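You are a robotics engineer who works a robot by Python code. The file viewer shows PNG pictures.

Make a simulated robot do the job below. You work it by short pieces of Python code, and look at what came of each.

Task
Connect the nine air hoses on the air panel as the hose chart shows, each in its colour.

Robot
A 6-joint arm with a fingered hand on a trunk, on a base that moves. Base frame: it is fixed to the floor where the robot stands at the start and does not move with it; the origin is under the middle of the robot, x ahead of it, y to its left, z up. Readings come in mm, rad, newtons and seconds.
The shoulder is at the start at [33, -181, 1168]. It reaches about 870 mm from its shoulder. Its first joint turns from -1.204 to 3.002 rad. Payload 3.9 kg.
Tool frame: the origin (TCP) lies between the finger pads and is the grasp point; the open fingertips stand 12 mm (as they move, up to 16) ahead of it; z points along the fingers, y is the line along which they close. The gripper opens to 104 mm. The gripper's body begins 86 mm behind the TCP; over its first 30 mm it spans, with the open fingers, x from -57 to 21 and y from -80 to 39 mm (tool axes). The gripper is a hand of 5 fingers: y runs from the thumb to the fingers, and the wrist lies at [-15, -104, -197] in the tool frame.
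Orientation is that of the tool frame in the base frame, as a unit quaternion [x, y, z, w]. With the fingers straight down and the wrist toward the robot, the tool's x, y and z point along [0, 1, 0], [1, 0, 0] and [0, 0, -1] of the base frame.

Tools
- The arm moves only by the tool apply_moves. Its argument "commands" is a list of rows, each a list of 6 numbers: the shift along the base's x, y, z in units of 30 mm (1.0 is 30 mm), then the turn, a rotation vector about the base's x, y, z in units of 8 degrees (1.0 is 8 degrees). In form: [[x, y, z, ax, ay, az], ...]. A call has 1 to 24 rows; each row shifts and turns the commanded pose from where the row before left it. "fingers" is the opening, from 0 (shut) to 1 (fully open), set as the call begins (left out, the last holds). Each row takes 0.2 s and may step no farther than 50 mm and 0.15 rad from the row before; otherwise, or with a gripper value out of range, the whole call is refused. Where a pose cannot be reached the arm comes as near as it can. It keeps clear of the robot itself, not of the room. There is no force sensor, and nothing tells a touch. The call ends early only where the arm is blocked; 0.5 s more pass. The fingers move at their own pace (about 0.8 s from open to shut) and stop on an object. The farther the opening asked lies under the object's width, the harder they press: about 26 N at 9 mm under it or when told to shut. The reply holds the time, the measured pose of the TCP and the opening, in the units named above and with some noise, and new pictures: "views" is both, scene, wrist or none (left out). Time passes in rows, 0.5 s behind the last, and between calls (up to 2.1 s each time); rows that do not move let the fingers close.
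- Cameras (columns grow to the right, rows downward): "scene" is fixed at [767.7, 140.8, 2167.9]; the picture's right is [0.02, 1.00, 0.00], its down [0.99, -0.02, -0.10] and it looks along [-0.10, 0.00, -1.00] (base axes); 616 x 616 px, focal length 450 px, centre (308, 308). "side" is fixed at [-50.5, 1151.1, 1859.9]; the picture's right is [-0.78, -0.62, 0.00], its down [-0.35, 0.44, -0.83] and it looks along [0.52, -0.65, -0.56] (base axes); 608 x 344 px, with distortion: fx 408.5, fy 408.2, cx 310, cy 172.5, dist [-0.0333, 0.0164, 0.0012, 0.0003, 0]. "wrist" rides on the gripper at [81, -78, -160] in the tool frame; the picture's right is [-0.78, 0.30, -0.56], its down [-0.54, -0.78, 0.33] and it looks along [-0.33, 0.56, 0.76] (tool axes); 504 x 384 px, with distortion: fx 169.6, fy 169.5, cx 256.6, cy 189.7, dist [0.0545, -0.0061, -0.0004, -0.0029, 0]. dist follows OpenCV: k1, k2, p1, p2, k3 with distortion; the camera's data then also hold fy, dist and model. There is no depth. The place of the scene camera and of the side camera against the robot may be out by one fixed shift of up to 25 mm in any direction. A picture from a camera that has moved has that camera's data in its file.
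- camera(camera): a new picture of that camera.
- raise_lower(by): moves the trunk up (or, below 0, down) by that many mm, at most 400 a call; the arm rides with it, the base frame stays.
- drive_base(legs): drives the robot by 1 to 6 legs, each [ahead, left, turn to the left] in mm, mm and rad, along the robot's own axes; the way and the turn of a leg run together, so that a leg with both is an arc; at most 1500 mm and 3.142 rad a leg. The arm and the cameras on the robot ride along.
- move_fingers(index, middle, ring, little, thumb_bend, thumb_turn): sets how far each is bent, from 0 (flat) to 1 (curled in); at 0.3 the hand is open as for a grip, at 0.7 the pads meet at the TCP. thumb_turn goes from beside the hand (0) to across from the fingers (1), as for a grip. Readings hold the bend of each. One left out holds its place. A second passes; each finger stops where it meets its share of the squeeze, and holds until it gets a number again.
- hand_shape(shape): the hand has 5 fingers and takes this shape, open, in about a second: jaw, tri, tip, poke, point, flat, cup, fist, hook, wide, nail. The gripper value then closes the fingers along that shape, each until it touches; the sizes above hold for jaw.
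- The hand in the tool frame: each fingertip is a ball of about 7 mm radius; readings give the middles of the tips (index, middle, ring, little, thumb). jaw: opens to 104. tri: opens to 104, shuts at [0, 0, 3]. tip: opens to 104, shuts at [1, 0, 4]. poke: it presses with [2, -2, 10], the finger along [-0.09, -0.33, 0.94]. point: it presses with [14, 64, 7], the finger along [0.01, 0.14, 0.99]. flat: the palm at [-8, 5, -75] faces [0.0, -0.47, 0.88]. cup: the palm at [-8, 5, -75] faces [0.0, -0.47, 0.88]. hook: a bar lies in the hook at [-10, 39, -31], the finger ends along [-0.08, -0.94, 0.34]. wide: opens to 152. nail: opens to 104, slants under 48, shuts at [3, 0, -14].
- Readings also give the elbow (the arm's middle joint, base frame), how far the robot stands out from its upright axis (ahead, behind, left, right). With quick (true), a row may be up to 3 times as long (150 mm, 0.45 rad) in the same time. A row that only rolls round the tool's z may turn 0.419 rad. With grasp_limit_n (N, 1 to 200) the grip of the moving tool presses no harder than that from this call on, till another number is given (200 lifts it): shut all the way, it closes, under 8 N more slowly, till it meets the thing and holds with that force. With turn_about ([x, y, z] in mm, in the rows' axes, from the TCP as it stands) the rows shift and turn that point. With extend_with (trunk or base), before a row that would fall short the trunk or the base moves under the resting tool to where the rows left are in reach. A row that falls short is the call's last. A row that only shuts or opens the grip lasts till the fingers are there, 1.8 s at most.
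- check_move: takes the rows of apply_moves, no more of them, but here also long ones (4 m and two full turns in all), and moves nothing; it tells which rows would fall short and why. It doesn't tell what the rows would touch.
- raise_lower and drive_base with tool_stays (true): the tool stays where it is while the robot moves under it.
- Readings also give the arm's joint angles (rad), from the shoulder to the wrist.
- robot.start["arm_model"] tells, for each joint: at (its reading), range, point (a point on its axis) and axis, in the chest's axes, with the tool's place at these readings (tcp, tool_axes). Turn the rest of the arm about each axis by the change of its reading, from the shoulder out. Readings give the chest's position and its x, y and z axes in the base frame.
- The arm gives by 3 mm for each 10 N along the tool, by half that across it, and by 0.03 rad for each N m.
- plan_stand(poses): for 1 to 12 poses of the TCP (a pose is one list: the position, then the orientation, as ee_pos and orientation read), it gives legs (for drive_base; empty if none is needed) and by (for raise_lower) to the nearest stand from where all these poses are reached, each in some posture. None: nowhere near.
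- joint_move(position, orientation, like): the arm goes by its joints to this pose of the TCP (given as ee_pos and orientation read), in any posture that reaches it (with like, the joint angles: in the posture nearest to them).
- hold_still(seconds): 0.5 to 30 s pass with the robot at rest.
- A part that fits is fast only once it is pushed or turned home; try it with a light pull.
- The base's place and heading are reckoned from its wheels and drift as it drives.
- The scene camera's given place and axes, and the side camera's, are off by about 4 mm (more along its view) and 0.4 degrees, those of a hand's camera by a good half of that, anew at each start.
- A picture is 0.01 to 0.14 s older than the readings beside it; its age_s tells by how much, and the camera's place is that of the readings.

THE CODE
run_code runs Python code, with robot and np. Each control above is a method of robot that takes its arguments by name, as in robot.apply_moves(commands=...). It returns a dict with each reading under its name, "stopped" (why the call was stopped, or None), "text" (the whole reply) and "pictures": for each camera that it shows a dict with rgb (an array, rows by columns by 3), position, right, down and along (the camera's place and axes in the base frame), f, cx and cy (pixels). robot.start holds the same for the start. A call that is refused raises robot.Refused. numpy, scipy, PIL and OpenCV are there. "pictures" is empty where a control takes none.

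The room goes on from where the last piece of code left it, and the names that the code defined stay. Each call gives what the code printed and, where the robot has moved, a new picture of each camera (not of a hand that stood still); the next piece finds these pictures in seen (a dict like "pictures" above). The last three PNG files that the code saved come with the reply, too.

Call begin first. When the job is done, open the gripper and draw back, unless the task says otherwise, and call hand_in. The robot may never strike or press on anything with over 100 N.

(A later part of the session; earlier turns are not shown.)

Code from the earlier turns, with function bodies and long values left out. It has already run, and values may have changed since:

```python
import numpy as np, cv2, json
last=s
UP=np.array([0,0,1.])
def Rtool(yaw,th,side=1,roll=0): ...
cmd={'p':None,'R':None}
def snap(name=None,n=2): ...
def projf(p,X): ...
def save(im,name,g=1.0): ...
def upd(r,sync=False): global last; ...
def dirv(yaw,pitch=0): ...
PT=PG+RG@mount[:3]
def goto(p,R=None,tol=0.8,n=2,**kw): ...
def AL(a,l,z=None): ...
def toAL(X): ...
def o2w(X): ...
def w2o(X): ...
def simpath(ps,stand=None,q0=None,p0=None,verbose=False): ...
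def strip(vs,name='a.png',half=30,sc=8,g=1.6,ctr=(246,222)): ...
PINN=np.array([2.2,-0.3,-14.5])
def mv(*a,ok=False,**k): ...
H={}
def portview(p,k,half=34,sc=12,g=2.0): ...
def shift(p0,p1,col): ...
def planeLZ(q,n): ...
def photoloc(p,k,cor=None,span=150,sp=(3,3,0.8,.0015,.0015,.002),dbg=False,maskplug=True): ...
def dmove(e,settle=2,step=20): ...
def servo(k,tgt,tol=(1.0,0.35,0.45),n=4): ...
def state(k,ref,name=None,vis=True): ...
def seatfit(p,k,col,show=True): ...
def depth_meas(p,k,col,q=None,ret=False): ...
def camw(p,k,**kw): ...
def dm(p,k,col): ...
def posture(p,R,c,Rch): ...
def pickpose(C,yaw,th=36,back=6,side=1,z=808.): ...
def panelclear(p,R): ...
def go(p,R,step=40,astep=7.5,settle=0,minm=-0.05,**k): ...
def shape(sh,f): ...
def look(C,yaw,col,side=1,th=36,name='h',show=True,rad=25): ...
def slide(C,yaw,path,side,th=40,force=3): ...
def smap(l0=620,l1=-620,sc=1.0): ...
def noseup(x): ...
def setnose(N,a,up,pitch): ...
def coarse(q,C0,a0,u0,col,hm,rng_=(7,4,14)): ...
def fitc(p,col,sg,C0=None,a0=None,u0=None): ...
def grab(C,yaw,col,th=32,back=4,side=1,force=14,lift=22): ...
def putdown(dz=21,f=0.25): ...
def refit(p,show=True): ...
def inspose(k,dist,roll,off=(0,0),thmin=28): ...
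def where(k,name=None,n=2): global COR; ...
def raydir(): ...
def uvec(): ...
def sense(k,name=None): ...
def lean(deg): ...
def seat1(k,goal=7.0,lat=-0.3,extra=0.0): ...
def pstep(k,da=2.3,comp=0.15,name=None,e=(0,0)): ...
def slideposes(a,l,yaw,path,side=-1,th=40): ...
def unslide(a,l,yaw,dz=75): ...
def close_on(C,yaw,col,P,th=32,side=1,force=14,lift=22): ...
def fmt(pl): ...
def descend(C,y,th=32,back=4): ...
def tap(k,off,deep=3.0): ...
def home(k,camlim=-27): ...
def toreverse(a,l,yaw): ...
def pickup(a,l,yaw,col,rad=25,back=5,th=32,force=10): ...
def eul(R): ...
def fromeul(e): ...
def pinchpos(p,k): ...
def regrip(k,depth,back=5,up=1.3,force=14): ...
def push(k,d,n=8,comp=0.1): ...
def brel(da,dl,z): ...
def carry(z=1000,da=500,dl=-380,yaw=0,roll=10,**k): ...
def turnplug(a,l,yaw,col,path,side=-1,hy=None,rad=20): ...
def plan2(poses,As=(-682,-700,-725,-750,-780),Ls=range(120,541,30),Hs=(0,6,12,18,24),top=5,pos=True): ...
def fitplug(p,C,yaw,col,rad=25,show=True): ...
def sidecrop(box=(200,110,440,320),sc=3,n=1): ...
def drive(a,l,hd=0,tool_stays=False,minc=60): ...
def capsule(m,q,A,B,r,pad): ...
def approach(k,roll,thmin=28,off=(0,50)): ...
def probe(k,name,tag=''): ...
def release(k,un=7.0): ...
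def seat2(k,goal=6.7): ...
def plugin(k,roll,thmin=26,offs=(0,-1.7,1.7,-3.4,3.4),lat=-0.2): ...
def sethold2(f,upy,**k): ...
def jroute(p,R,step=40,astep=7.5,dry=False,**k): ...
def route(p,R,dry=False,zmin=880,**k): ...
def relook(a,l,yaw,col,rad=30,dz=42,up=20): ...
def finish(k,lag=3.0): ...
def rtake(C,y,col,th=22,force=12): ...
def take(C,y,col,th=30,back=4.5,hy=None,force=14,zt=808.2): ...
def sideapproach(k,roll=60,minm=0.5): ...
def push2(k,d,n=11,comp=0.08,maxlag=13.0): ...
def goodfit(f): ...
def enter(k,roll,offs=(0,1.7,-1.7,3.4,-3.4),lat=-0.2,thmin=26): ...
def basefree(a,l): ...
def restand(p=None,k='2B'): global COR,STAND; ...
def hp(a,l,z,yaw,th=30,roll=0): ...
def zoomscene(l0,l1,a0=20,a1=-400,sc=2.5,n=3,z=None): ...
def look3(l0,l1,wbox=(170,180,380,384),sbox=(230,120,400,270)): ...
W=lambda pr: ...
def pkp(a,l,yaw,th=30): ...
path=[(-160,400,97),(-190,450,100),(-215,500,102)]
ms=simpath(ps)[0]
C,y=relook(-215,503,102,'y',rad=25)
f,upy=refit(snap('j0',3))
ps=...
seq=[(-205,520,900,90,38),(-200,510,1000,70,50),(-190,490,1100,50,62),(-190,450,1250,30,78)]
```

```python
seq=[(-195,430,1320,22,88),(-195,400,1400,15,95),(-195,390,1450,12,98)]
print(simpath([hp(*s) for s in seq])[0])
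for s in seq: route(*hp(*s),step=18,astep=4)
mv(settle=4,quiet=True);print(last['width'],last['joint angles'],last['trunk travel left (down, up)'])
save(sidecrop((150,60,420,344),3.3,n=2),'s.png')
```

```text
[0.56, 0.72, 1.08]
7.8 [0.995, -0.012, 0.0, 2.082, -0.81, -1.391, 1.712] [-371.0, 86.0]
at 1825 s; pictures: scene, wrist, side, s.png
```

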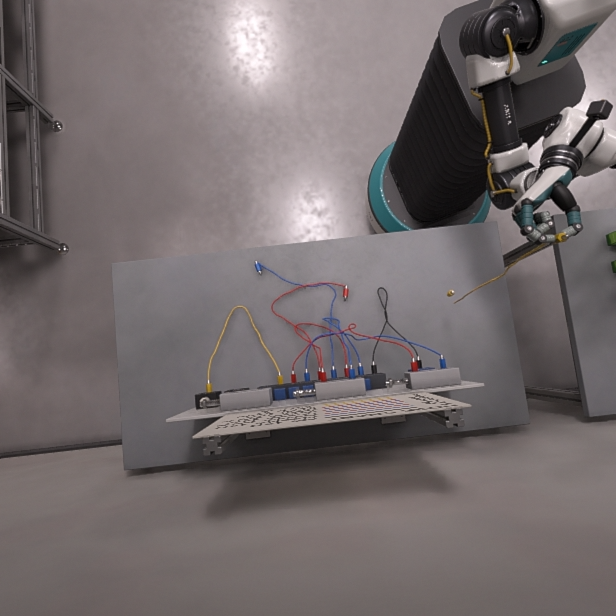

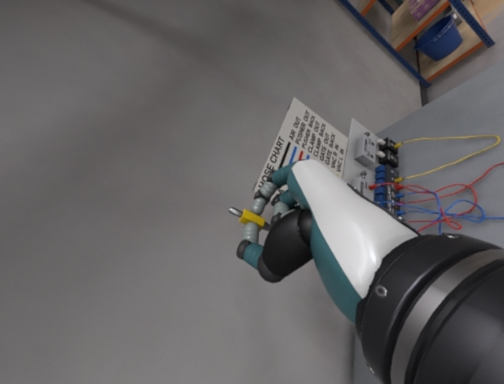

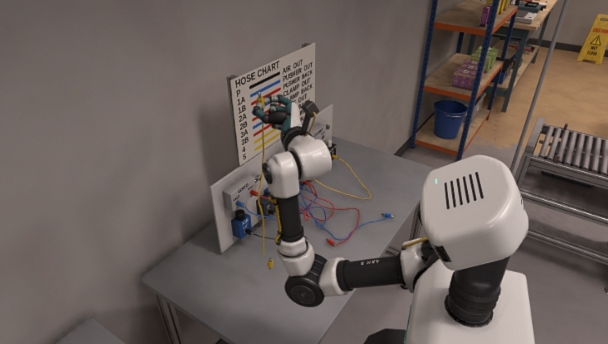

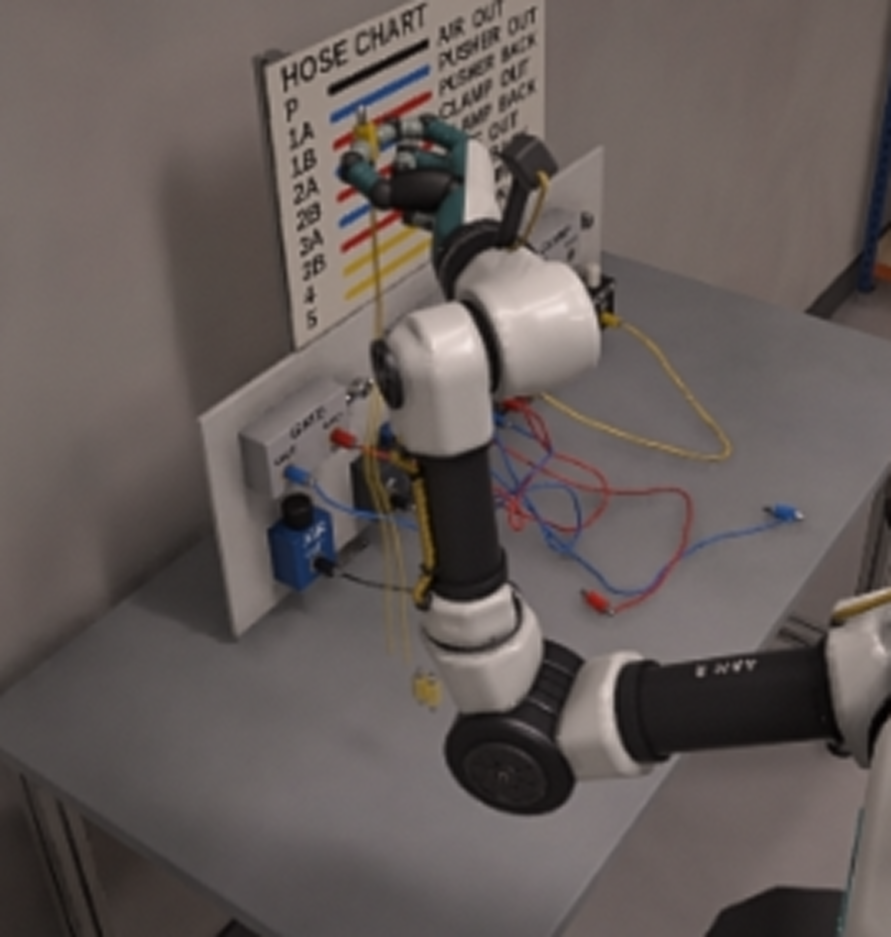

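```python
def tri(pa,ua,pb,ub):
    from scipy.optimize import least_squares
    r=least_squares(lambda X:np.r_[projf(pa,X[None])[0]-ua,projf(pb,X[None])[0]-ub],AL(-200,300,900))
    return r.x,r.fun
pa=seen['scene'];pb=seen['side']
X,e=tri(pa,np.array([450.5,293]),pb,np.array([270,263]));print(toAL(X).round(),e.round(1))
lay=[(-130,-420,1450,10,98),(-200,-420,1370,10,92),(-280,-400,1280,10,80),(-310,-330,1170,10,68),(-280,-240,1050,8,52),(-200,-185,950,5,38),(-120,-165,905,5,30)]
for r in plan2([W(hp(*s)) for s in lay],As=(-800,-840,-880,-920),Ls=range(-200,151,50),Hs=(0,7,14),top=6): print(np.round(r[:5],2))
```

```text
[-187.  379.  921.] [-1.4 -1.6 -2.4 -0.2]
[  -0.22    0.16 -840.    150.      0.  ]
[  -0.26    0.15 -840.    100.      0.  ]
[  -0.52   -0.07 -840.     50.      0.  ]
[  -0.69   -0.31 -880.    100.      7.  ]
[  -0.77   -0.33 -800.     50.      0.  ]
[  -0.98   -0.5  -880.      0.      0.  ]
at 1825 s; pictures: none, as the robot has not moved
```

```python
print(basefree(-830,-210),basefree(-700,-210),basefree(-860,-200))
drive(-830,560,14);robot.hold_still(seconds=1.5)
drive(-830,-200,14);r=robot.hold_still(seconds=3);upd(r)
print(toAL(o2w(cmd['p'])).round(),last['width'])
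```

```text
True True True
base a,l,hd [-829.3  558.3   14. ]
base a,l,hd [-832.  -193.9   13.7]
[-257. -418. 1450.] 7.8
at 1839 s; pictures: scene, wrist, side
```

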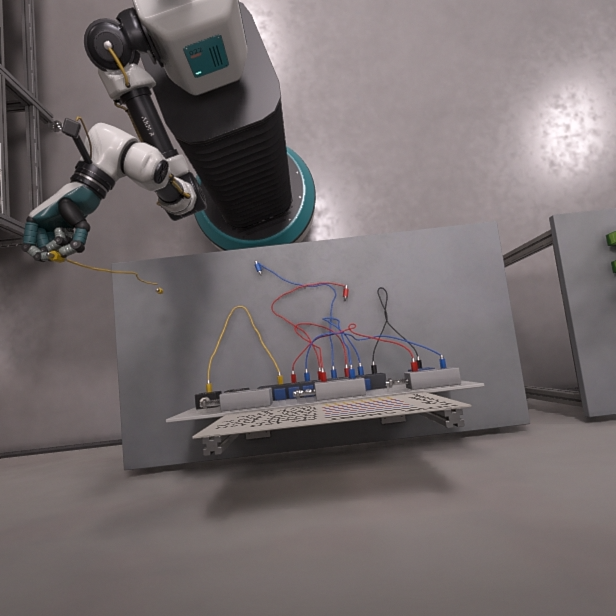

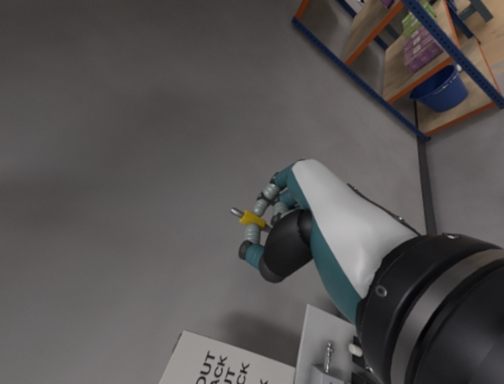

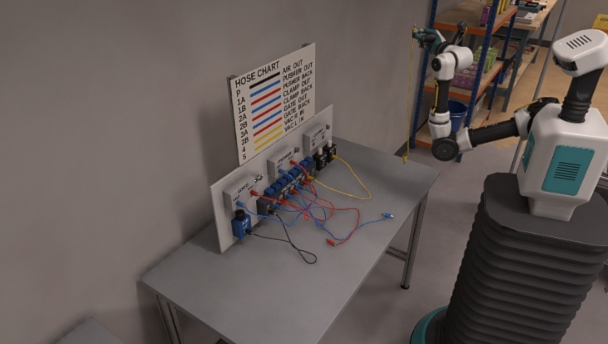

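```python
seq=[(-150,-415,1450,12,98),(-150,-415,1365,12,95),(-175,-415,1335,12,93),(-215,-415,1300,12,88),(-255,-410,1250,12,80),(-285,-395,1190,10,70)]
print(simpath([hp(*s) for s in seq])[0])
seq2=[(-285,-360,1130,8,62),(-270,-300,1060,6,52),(-230,-230,980,5,42),(-180,-180,920,5,32)]
print(simpath([hp(*s) for s in seq+seq2])[0])
```

```text
[1.63, 2.29, 1.9, 1.34, 0.87, -0.0]
[1.63, 2.29, 1.9, 1.34, 0.87, -0.0, -1.2, -1.56, -1.34, -1.15]
at 1839 s; pictures: none, as the robot has not moved
```

```python
go(*hp(*seq[0]),step=10,astep=3);upd(robot.hold_still(seconds=3))
go(*hp(*seq[1]),step=10,astep=3,settle=3)
s1=sidecrop((320,100,450,230),4)
for s in seq[2:5]: go(*hp(*s),step=10,astep=3)
mv(settle=2,quiet=True);s2=sidecrop((320,100,450,230),4)
save(np.hstack([s1,s2]),'s.png');print(last['width']);save(zoomscene(-50,-620,a1=-440,sc=1.5),'m.png')
```

```text
7.6
at 1857 s; pictures: scene, wrist, side, s.png, m.png
```

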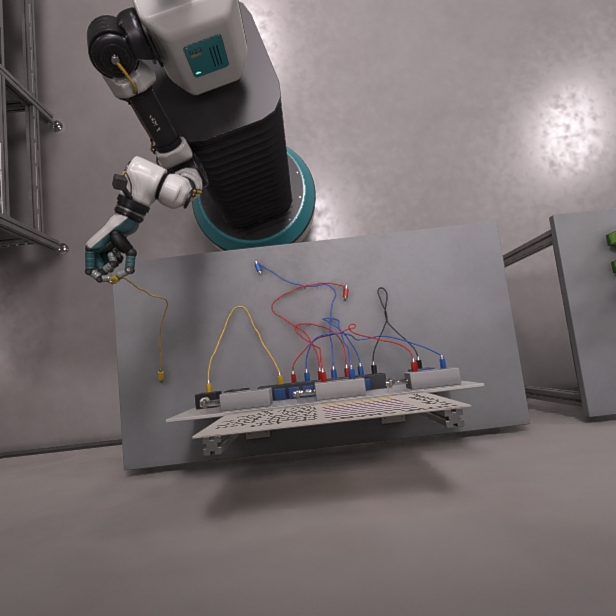

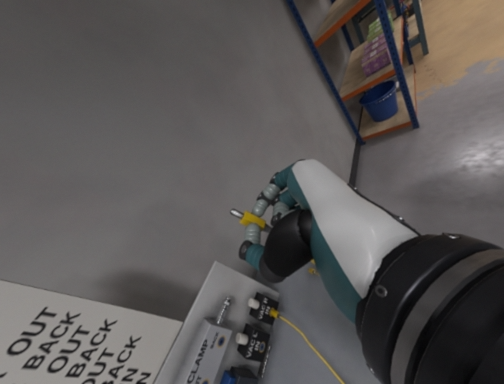

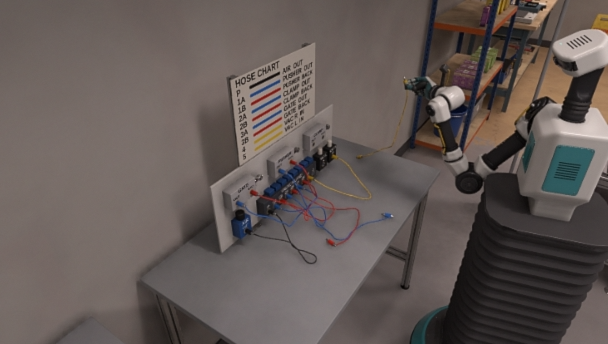

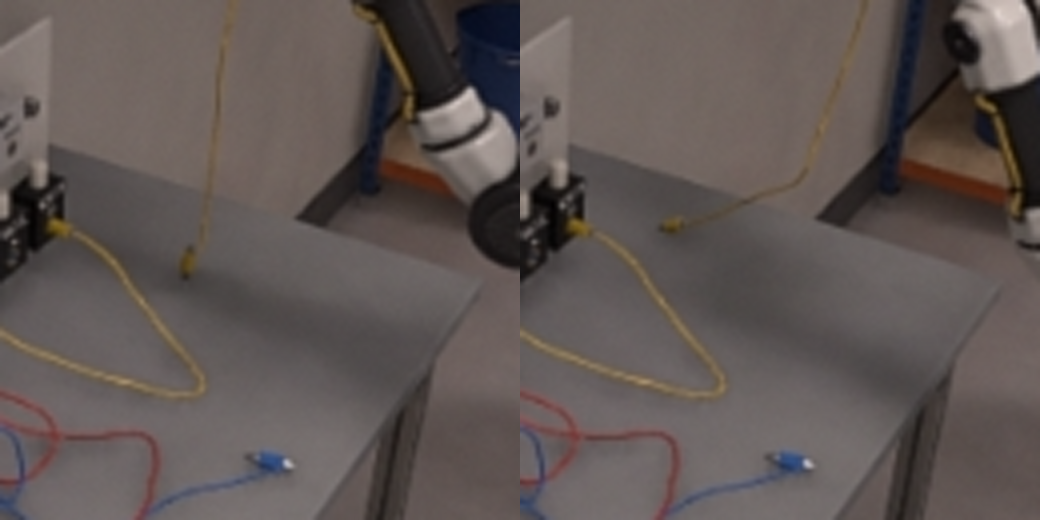

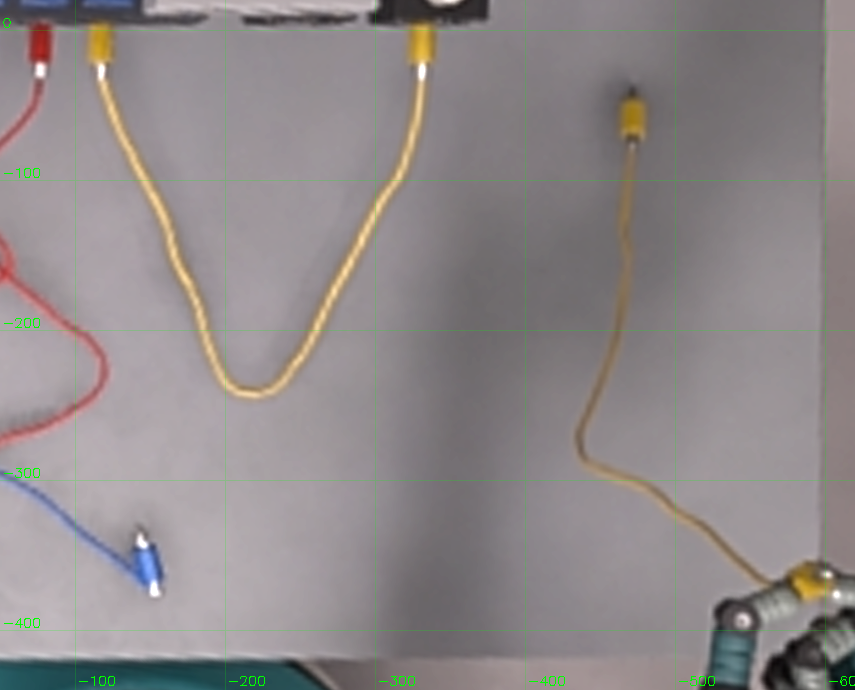

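```python
print(simpath([hp(-260,-410,1190,10,70),hp(-255,-420,1140,10,62)])[0])
go(*hp(-260,-410,1190,10,70),step=12,astep=4)
drive(-825,-90,12)
print(toAL(o2w(cmd['p'])).round(),last['width'])
save(zoomscene(-50,-620,a1=-440,sc=1.5),'m.png')
for s in [(-230,-300,1110,8,58),(-210,-270,1040,6,48),(-180,-230,970,5,38),(-140,-190,920,5,31)]:
    try: print(s,route(*hp(*s),dry=True)[0])
    except Exception as e: print(s,'x',str(e)[:90])
```

```text
[0.89, 1.04]
base a,l,hd [-823.6  -89.1   12.2]
[-262. -319. 1190.] 7.5
(-230, -300, 1110, 8, 58) 0.71
(-210, -270, 1040, 6, 48) 0.34
(-180, -230, 970, 5, 38) 0.3
(-140, -190, 920, 5, 31) 0.42
at 1862 s; pictures: scene, wrist, side, m.png
```

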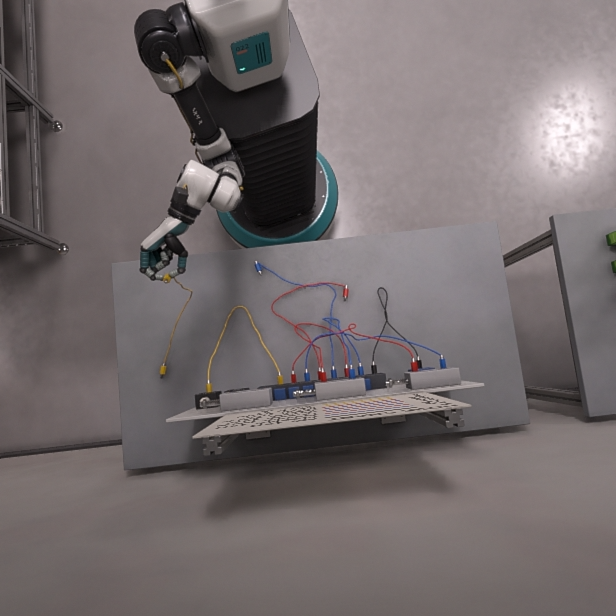

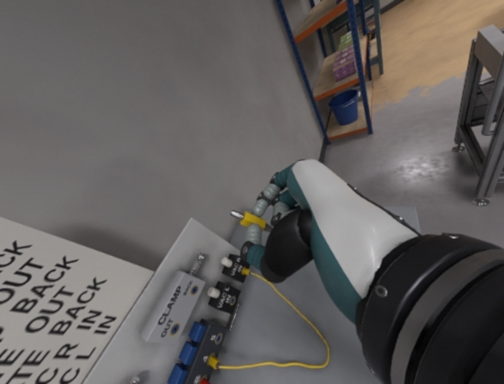

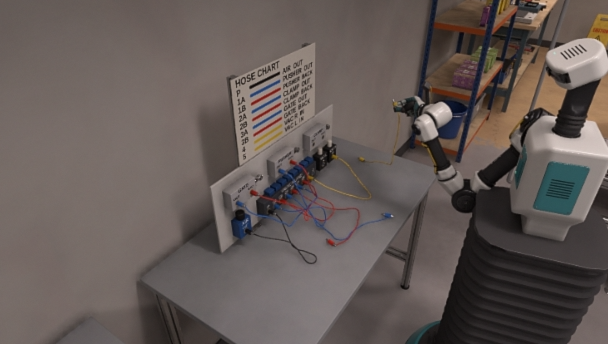

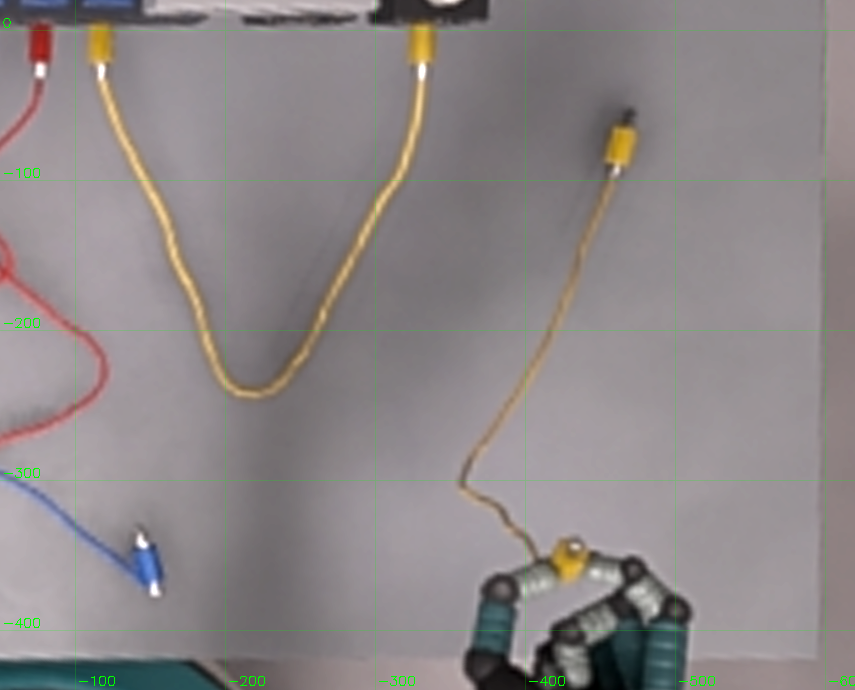

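```python
route(*hp(-230,-300,1110,8,58),step=18,astep=4)
drive(-810,10,10)
print(toAL(o2w(cmd['p'])).round(),last['width'])
route(*hp(-190,-215,1030,6,46),step=18,astep=4)
route(*hp(-150,-200,950,5,35),step=18,astep=4)
drive(-715,30,10,tool_stays=True)
route(*hp(-110,-190,910,5,30,15),step=18,astep=4,settle=2);restand(k='5')
f,upy=refit(snap('j0',3));print(last['width'])
save(zoomscene(-50,-620,a1=-440,sc=1.5),'m.png')
```

```text
base a,l,hd [-814.2   12.5   10.2]
[-225. -219. 1109.] 7.3
base a,l,hd [-711.7   29.6   10.2]
stand [-1.8166 12.6797  0.0242] px 28208 rms 1.4 
  refit [ 1.49 -1.04 -6.74 -0.25 16.85 -2.54] 140 px [230.65 210.96] up(fit) 0.8 up(plane) 3.2
7.9
at 1876 s; pictures: scene, wrist, side, a.png, m.png
```

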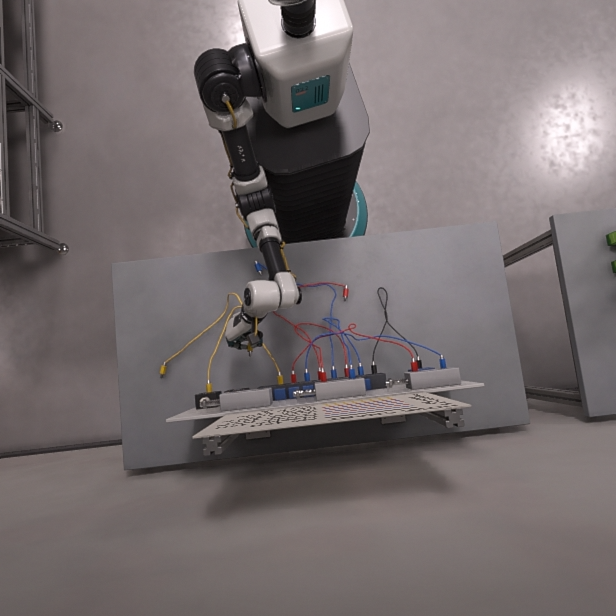

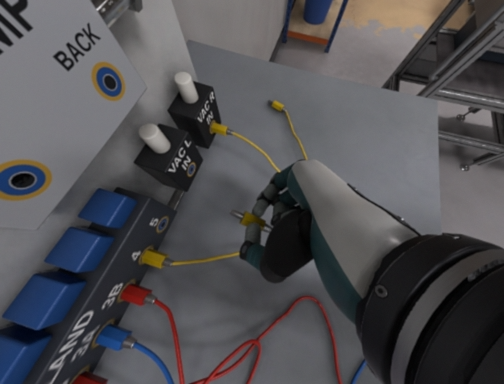

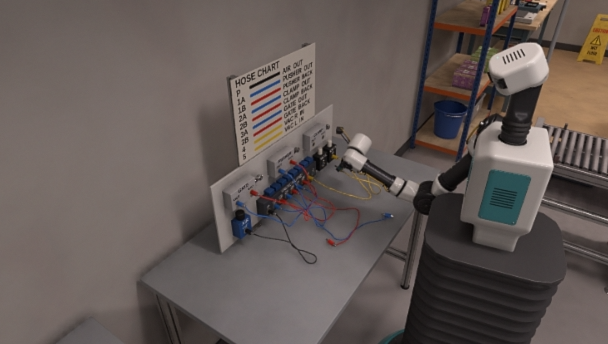

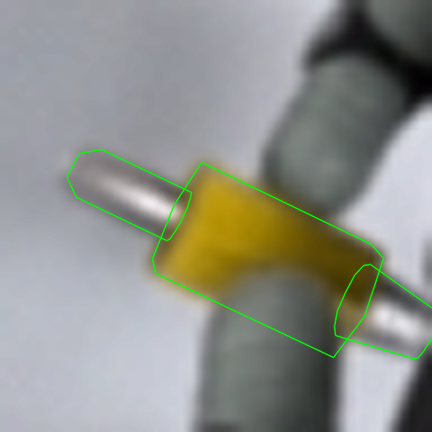

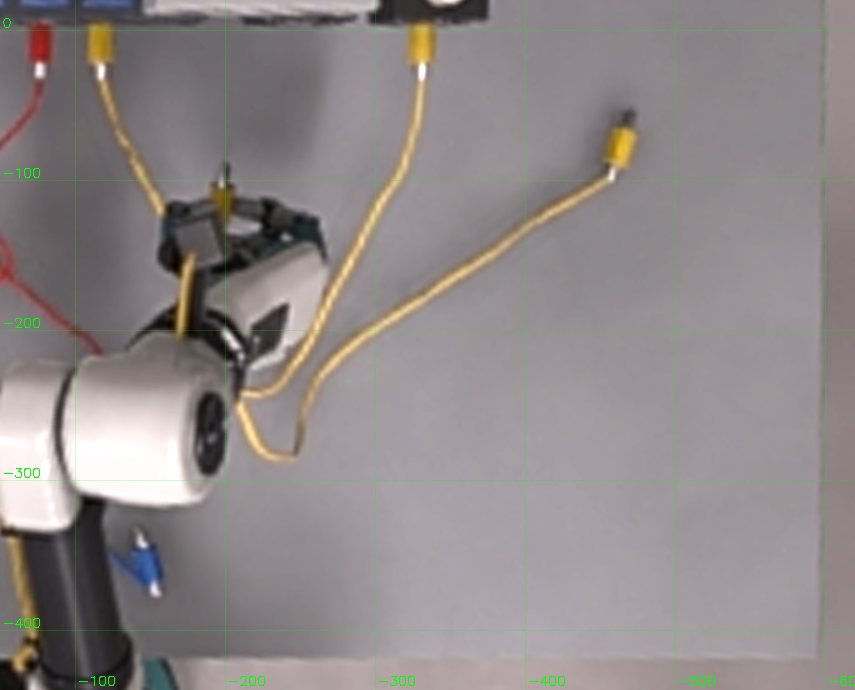

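```python
sethold2(f,upy)
def setdown(a,l,yaw,th=24):
    R=Rtool(yaw,th,1);Cw=w2o(AL(a,l,807.5));P=Cw-R@H['C']
    zt=(P+R@PINN)[2]
    if zt<809: P=P+UP*(809-zt)
    print('pinch z',round((P+R@PINN)[2],1),simpath([(P+UP*30,R),(P,R)])[0])
    go(P+UP*30,R,step=15,astep=5);goto(P+UP*8,R,n=1);mv(P,step=4,settle=2,quiet=True);snap('sd0')
    mv(fingers=0.25,settle=4,quiet=True);snap('sd1');mv(cmd['p']+UP*30,settle=1,quiet=True)
setdown(-105,-232,5);strip(['sd0','sd1'],half=36,sc=5,g=1.6)
C,y=relook(-105,-232,5,'y',rad=30)
```

```text
up 2.5 pitch 8.9
pinch z 812.3 [1.46, 1.62]
plug [-104.8 -234.5  805.3] yaw 6.0 6.4 e 0.97 48
at 1887 s; pictures: scene, wrist, side, a.png, h.png
```

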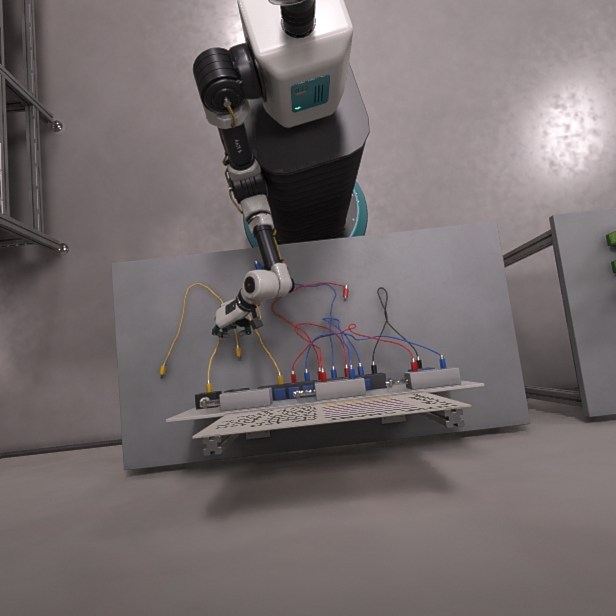

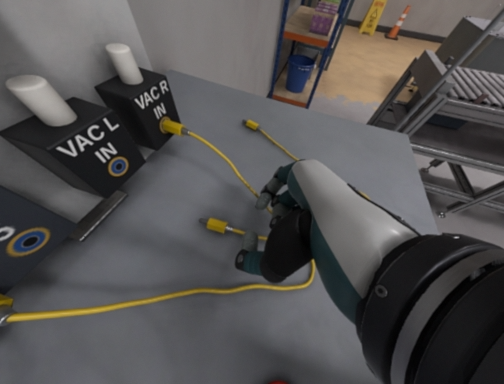

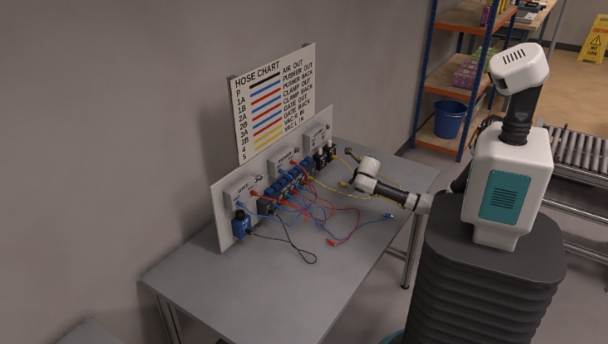

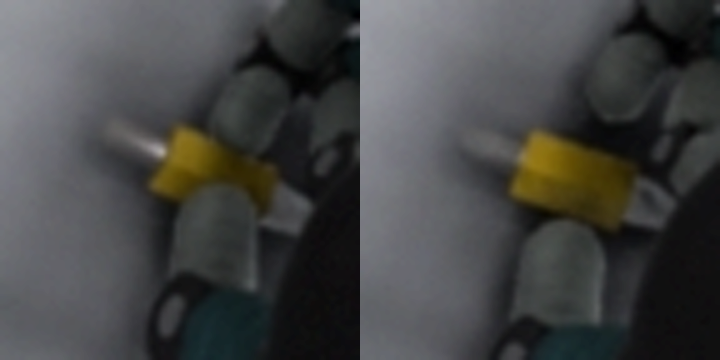

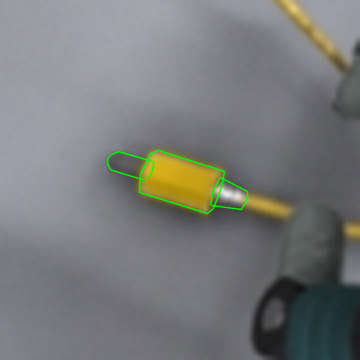

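```python
take(C,y,'y')
go(cmd['p']+UP*55,cmd['R'],step=15)
go(*inspose('5',60,22,off=(-25,10),thmin=30),step=15,astep=5,settle=2);restand(k='5')
f,upy=refit(snap('j0',3));sethold2(f,upy);print(last['width'],simpath([inspose('5',20,22,thmin=30),inspose('5',-7,22,thmin=30)])[0])
P,R=inspose('5',-9,22,thmin=30);print(toAL(o2w(P+R@PT)).round(),H['mis'])
```

```text
at 9 mm: moved [-0.6 -0.2  0. ] yaw 0.7
touch z 808.5 back 4.1 lateral 0.3 yaw 0.1
widths 11.3 11.4 9.4
  open [-0.   -0.08 -0.16 -0.1  -0.24 -2.59] 94 held [ -0.75  -0.02  -1.16  -0.     1.71 -12.81] 87 nose up -0.3 -0.4
  hold: nose [25.92 -0.76  2.97] up -0.1 pitch 2.0 yaw 0.1 lever 29.2
  squeezed 9.1 7.9
stand [-2.0124 12.6215  0.0237] px 8134 rms 0.92 
  refit [ -0.12  -0.58  -1.17   1.77   5.24 -12.13] 128 px [231.05 211.76] up(fit) 1.2 up(plane) 1.9
   up 2.1 pitch 4.0
8.0 [1.68, 1.79]
[ -23. -143. 1054.] 4.026751919883527
at 1900 s; pictures: scene, wrist, side, a.png
```

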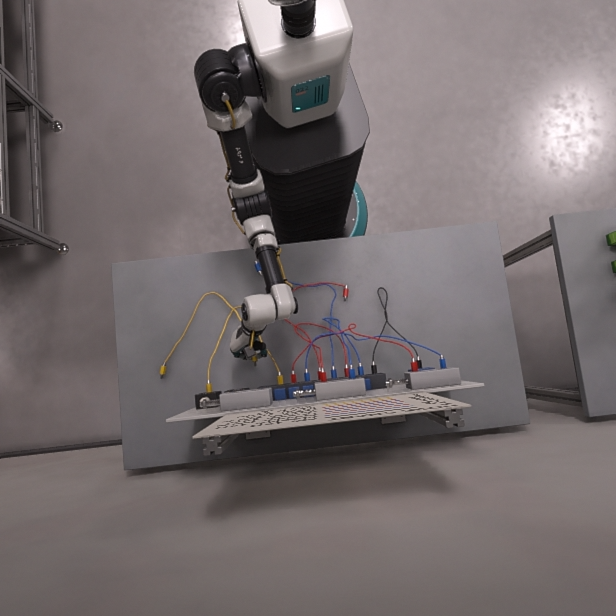

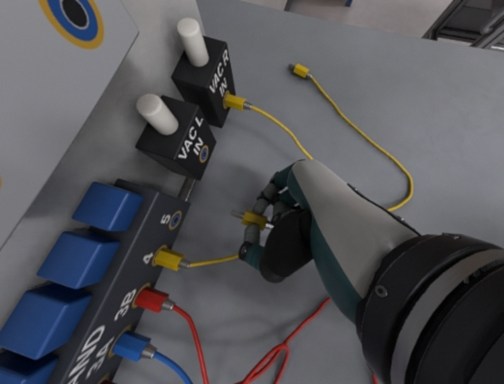

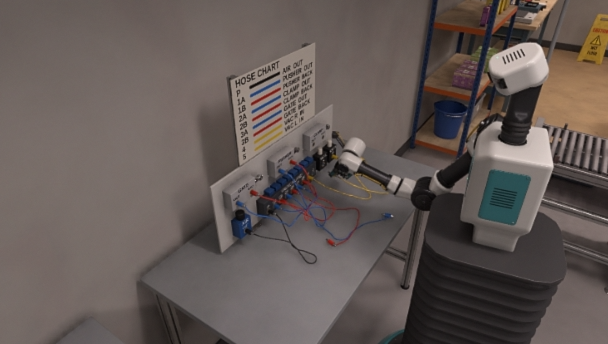

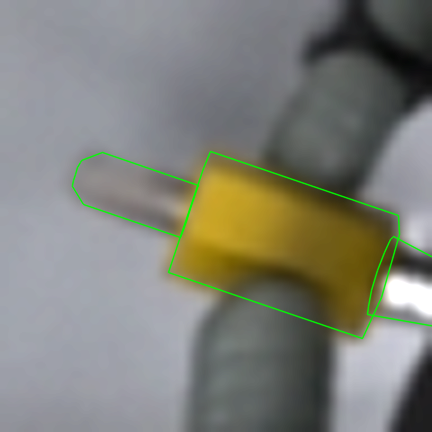

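```python
ok=plugin('5',24,thmin=30,offs=(-1.0,-2.7,0.7,-4.4,2.4));print(ok)
```

```text
refit [ -0.06  -0.15  -0.2    1.93   5.6  -13.26] 120 px [230.81 211.67] up(fit) 2.3 up(plane) 2.0
   up 2.6 pitch 4.4
tap -1.0 from [-2.2 -0.3 -0.8] to [ 2.5 -0.2 -1.2] shift [0. 0.] dep 2.5 dm 2.74 w 7.9
   cmd 3.0 dm 2.69 dep 2.5 nose [ 2.5 -0.2 -1.2] pinch [-27.4  -1.   -0.9] shift [0. 0.] w 7.9 cam -29
  lev cmd 4.3 dm 3.57 dep 3.4 nose [ 3.9 -0.9  0.2] pinch [-25.9  -1.7   0.4] shift [0.4 0.2] w 8.1 cam -28
  lev cmd 5.6 dm 4.41 dep 4.1 nose [ 4.9 -0.9  1.3] pinch [-24.9  -1.7   1.6] shift [0.8 0.2] w 8.6 cam -27
  push cmd 8.0 dm 6.81 dep 6.5 nose [ 7.3 -0.8  0.9] pinch [-22.4  -1.6   1.2] shift [0.8 0.2] w 8.0 cam -24
open [-21.4  -1.5   1.3] dm 6.49
regrip [-40.2  -0.1   0.3] [-40.7  -0.3   0.1] w 3.9 dm 6.95
  cmd 9.8 dm 7.57 pinch [-39.9  -0.2   0.6] w 3.9 4.0 3.2
  cmd 12.2 dm 8.5 pinch [-38.2  -0.6   0.2] w 3.9 4.0 2.9
  cmd 14.8 dm 9.09 pinch [-37.4  -0.5  -0. ] w 4.0 4.0 2.9
  cmd 17.2 dm 10.28 pinch [-35.9  -0.4   0.4] w 4.3 4.0 2.9
  cmd 19.8 dm 14.19 pinch [-32.   -0.5   0.5] w 4.3 4.0 2.9
  cmd 21.6 dm 14.27 pinch [-31.7  -0.3   0.4] w 4.7 4.0 2.0
  cmd 23.4 dm 14.35 pinch [-31.2  -0.    0.2] w 5.4 4.9 1.2
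released dm 14.02 13.93
True
at 1924 s; pictures: scene, wrist, side, a.png
```

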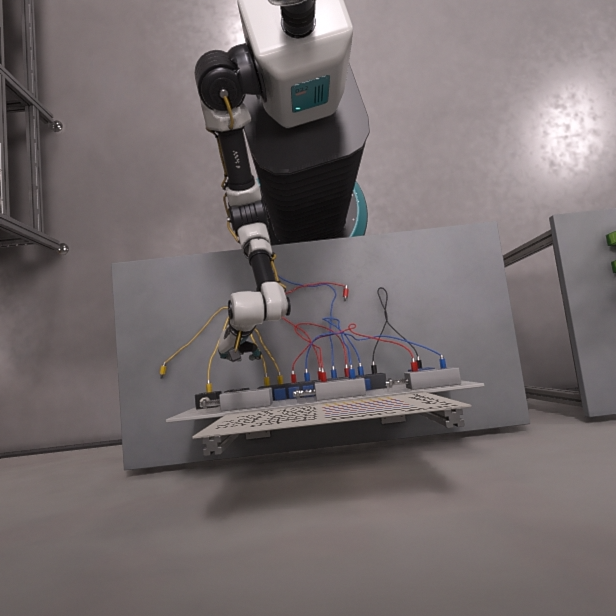

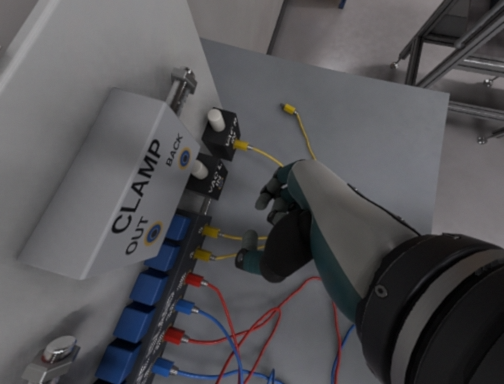

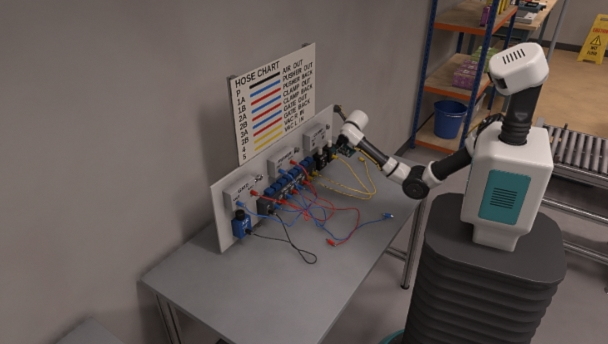

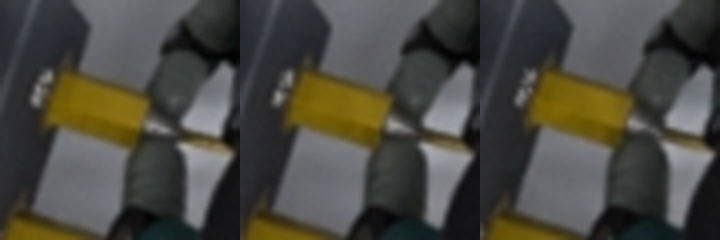

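```python
route(*hp(-130,-290,1000,0,35),step=30)
save(zoomscene(-50,-620,a1=-440,sc=1.5),'m.png')
poses=pkp(-77,-463,-8)+[W(inspose('VL',60,12,off=(-10,30),thmin=30)),W(inspose('VL',-9,12,thmin=30))]
for r in plan2(poses,As=(-690,-715,-740),Ls=range(-240,61,30),Hs=(0,5,10),top=5): print(np.round(r[:5],2))
for roll in (0,6,12,20):
    P,R=inspose('VL',-9,roll,thmin=30);print(roll,toAL(o2w(P+R@PT)).round(),panelclear(o2w(P),R))
```

```text
[   1.17    1.32 -690.      0.     10.  ]
[   1.09    1.11 -690.     30.     10.  ]
[   1.05    1.09 -690.    -30.     10.  ]
[   0.89    0.94 -690.      0.      5.  ]
[   0.86    0.9  -715.    -30.     10.  ]
0 [ -23. -159. 1037.] -0.24951056843118735
6 [ -23. -177. 1044.] 0.20445281773331914
12 [ -23. -195. 1049.] 0.6737656800321545
20 [ -23. -220. 1053.] 1.3144886997216467
at 1925 s; pictures: scene, wrist, side, m.png
```

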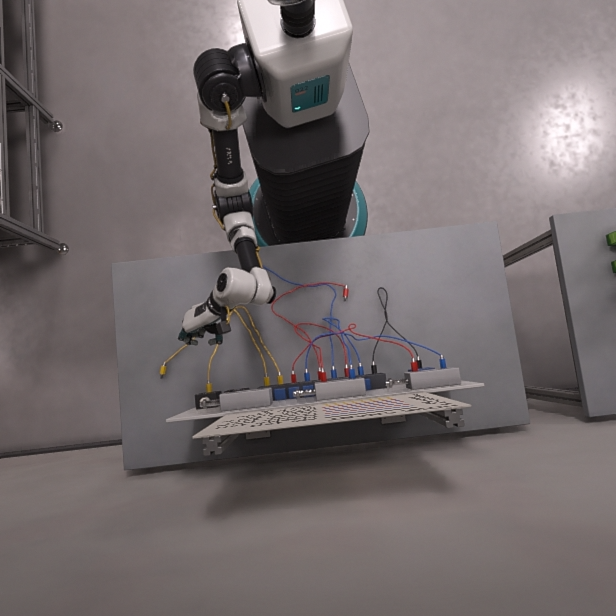

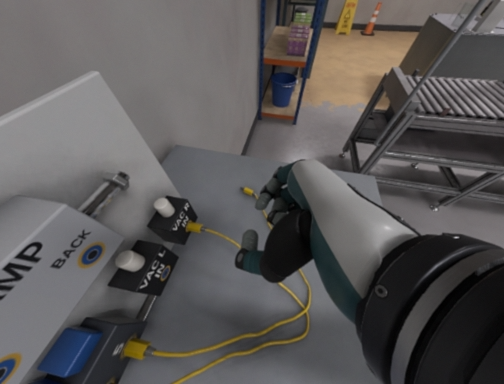

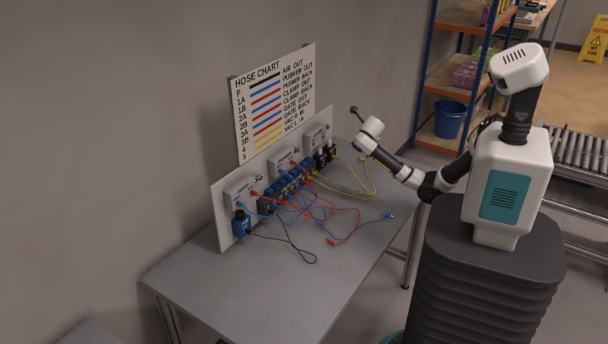

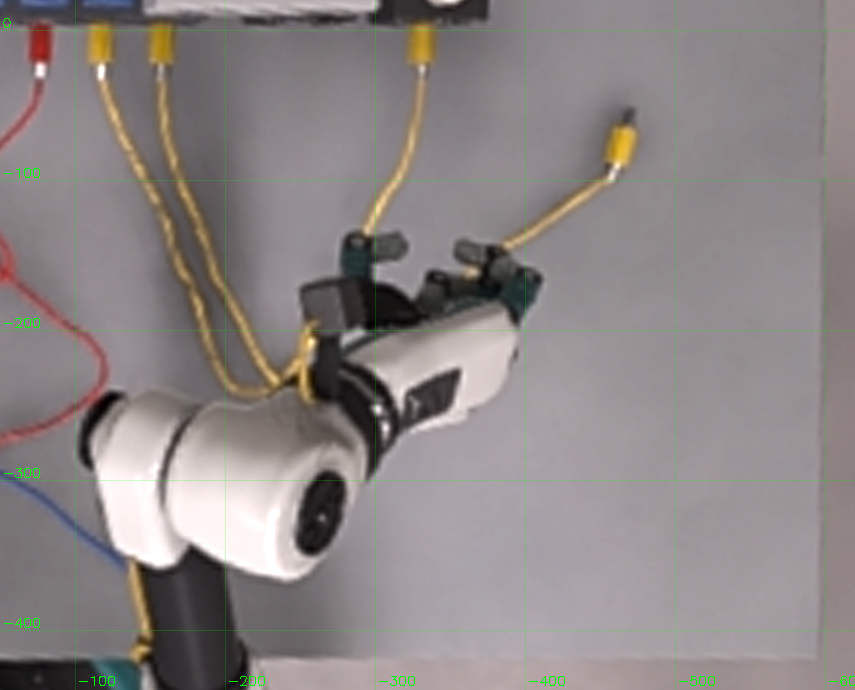

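```python
drive(-695,-5,10,tool_stays=True);restand(k='VL')
route(*hp(-120,-450,930,-5,30),step=25)
C,y=relook(-77,-463,-6,'y',rad=30)
```

```text
base a,l,hd [-695.4   -0.4   10. ]
stand [-3.2193 13.4631  0.0266] px 12591 rms 0.94 
plug [ -77.1 -461.9  805.3] yaw -12.2 -11.5 e 0.81 54
at 1935 s; pictures: scene, wrist, side, h.png
```

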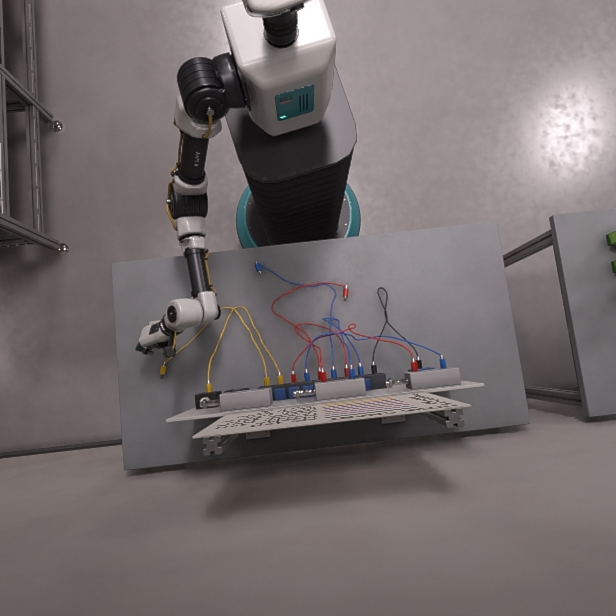

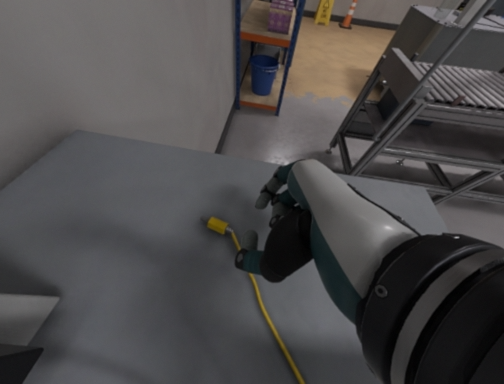

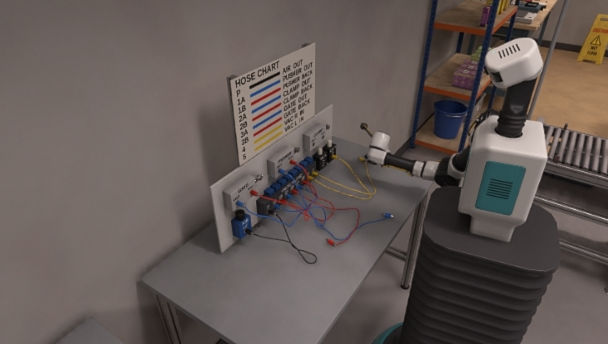

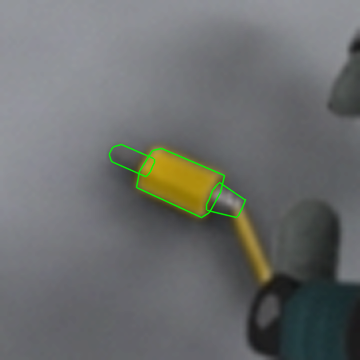

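```python
take(C,y,'y')
go(cmd['p']+UP*60,cmd['R'],step=15)
go(*hp(-100,-400,930,0,31),step=18,astep=5)
go(*hp(-100,-270,935,5,31,8),step=18,astep=5)
go(*inspose('VL',55,12,off=(0,12),thmin=30),step=15,astep=5,settle=2);restand(k='VL')
f,upy=refit(snap('j0',3));sethold2(f,upy);print(last['width'],simpath([inspose('VL',20,12,thmin=30),inspose('VL',-7,12,thmin=30)])[0])
P,R=inspose('VL',-9,12,thmin=30);print(toAL(o2w(P+R@PT)).round(),H['mis'])
```

```text
at 9 mm: moved [ 0.2 -0.1  0. ] yaw -0.9
touch z 807.7 back 4.7 lateral -0.5 yaw 0.1
widths 12.2 11.7 10.4
  open [ 0.25 -0.24 -0.53  0.94  2.46 -3.63] 64 held [ -0.81  -0.09  -1.35  -0.95   4.06 -16.36] 53 nose up 0.6 0.5
  hold: nose [26.78  0.97  2.73] up -0.1 pitch 1.6 yaw -2.1 lever 29.9
  squeezed 9.7 9.8
stand [-1.5924 13.4108  0.0225] px 7308 rms 1.01 
  refit [  0.25  -1.2   -2.92   0.09   7.23 -12.4 ] 109 px [231.1  209.87] up(fit) 0.3 up(plane) 5.8
   up 3.6 pitch 7.1
9.0 [1.65, 1.89]
[ -25. -194. 1047.] 7.054028154351798
at 1951 s; pictures: scene, wrist, side, a.png
```

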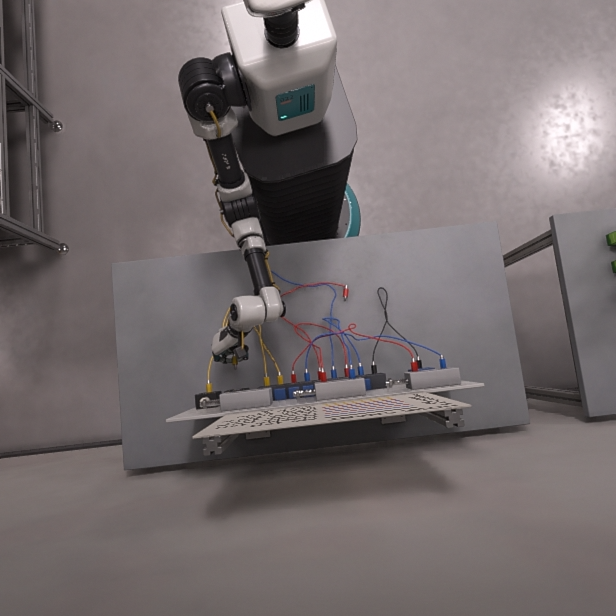

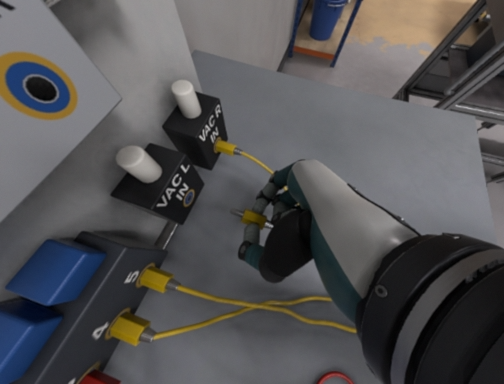

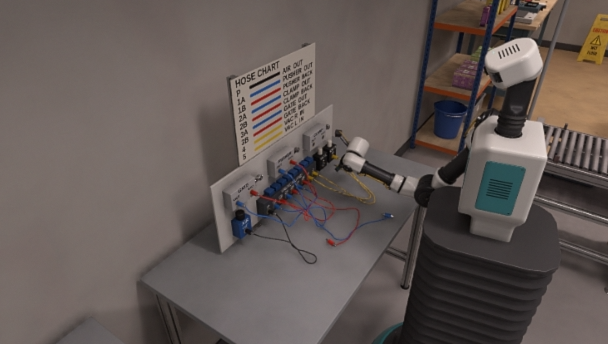

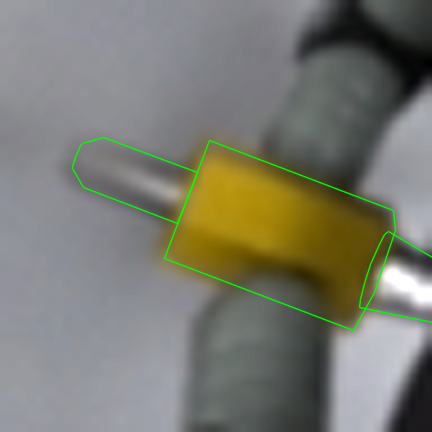

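```python
ok=plugin('VL',12,thmin=29.5,offs=(-1.0,-2.7,0.7,-4.4,2.4));print(ok)
```

```text
refit [  0.28  -0.8   -1.85   0.53   7.09 -12.09] 118 px [230.83 209.9 ] up(fit) 1.4 up(plane) 5.5
   up 3.9 pitch 6.7
tap -1.0 from [-2.6 -0.3 -0.8] to [ 2.6 -0.7 -0.7] shift [0.4 0.8] dep 1.9 dm 3.04 w 9.0
   cmd 3.0 dm 3.06 dep 2.0 nose [ 2.6 -0.7 -0.8] pinch [-27.6  -0.4  -1.9] shift [0.4 0.8] w 9.0 cam -30
  lev cmd 4.3 dm 3.78 dep 2.5 nose [ 3.7 -1.6  0.5] pinch [-26.5  -1.2  -0.6] shift [0.8 1.2] w 8.9 cam -28
  lev cmd 5.6 dm 4.77 dep 3.7 nose [ 4.9 -1.7  1.6] pinch [-25.3  -1.3   0.5] shift [0.8 1.2] w 8.6 cam -27
  push cmd 8.0 dm 7.36 dep 6.3 nose [ 7.5 -1.9  1.2] pinch [-22.7  -1.5   0.2] shift [0.8 1.2] w 8.5 cam -24
open [-22.   -1.2   1.5] dm 6.84
regrip [-39.4   0.3   0.3] [-39.4   0.    0.4] w 6.7 dm 6.77
  cmd 9.6 dm 7.48 pinch [-38.3   0.6  -0.5] w 5.6 3.3 3.0
  cmd 12.1 dm 7.51 pinch [-37.5   0.4  -0.5] w 5.6 3.3 1.3
  cmd 14.6 dm 8.31 pinch [-36.6   0.4  -0.1] w 5.6 3.3 1.3
  cmd 17.1 dm 9.41 pinch [-35.    0.1  -0.1] w 5.7 3.3 1.2
  cmd 19.6 dm 12.49 pinch [-31.6   0.1   0.3] w 6.0 3.3 1.2
  cmd 21.4 dm 13.51 pinch [-30.6   0.3   0.4] w 6.0 3.3 1.2
  cmd 23.2 dm 13.83 pinch [-30.    0.4   0.1] w 6.3 3.3 1.2
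released dm 13.51 13.54
True
at 1974 s; pictures: scene, wrist, side, a.png
```

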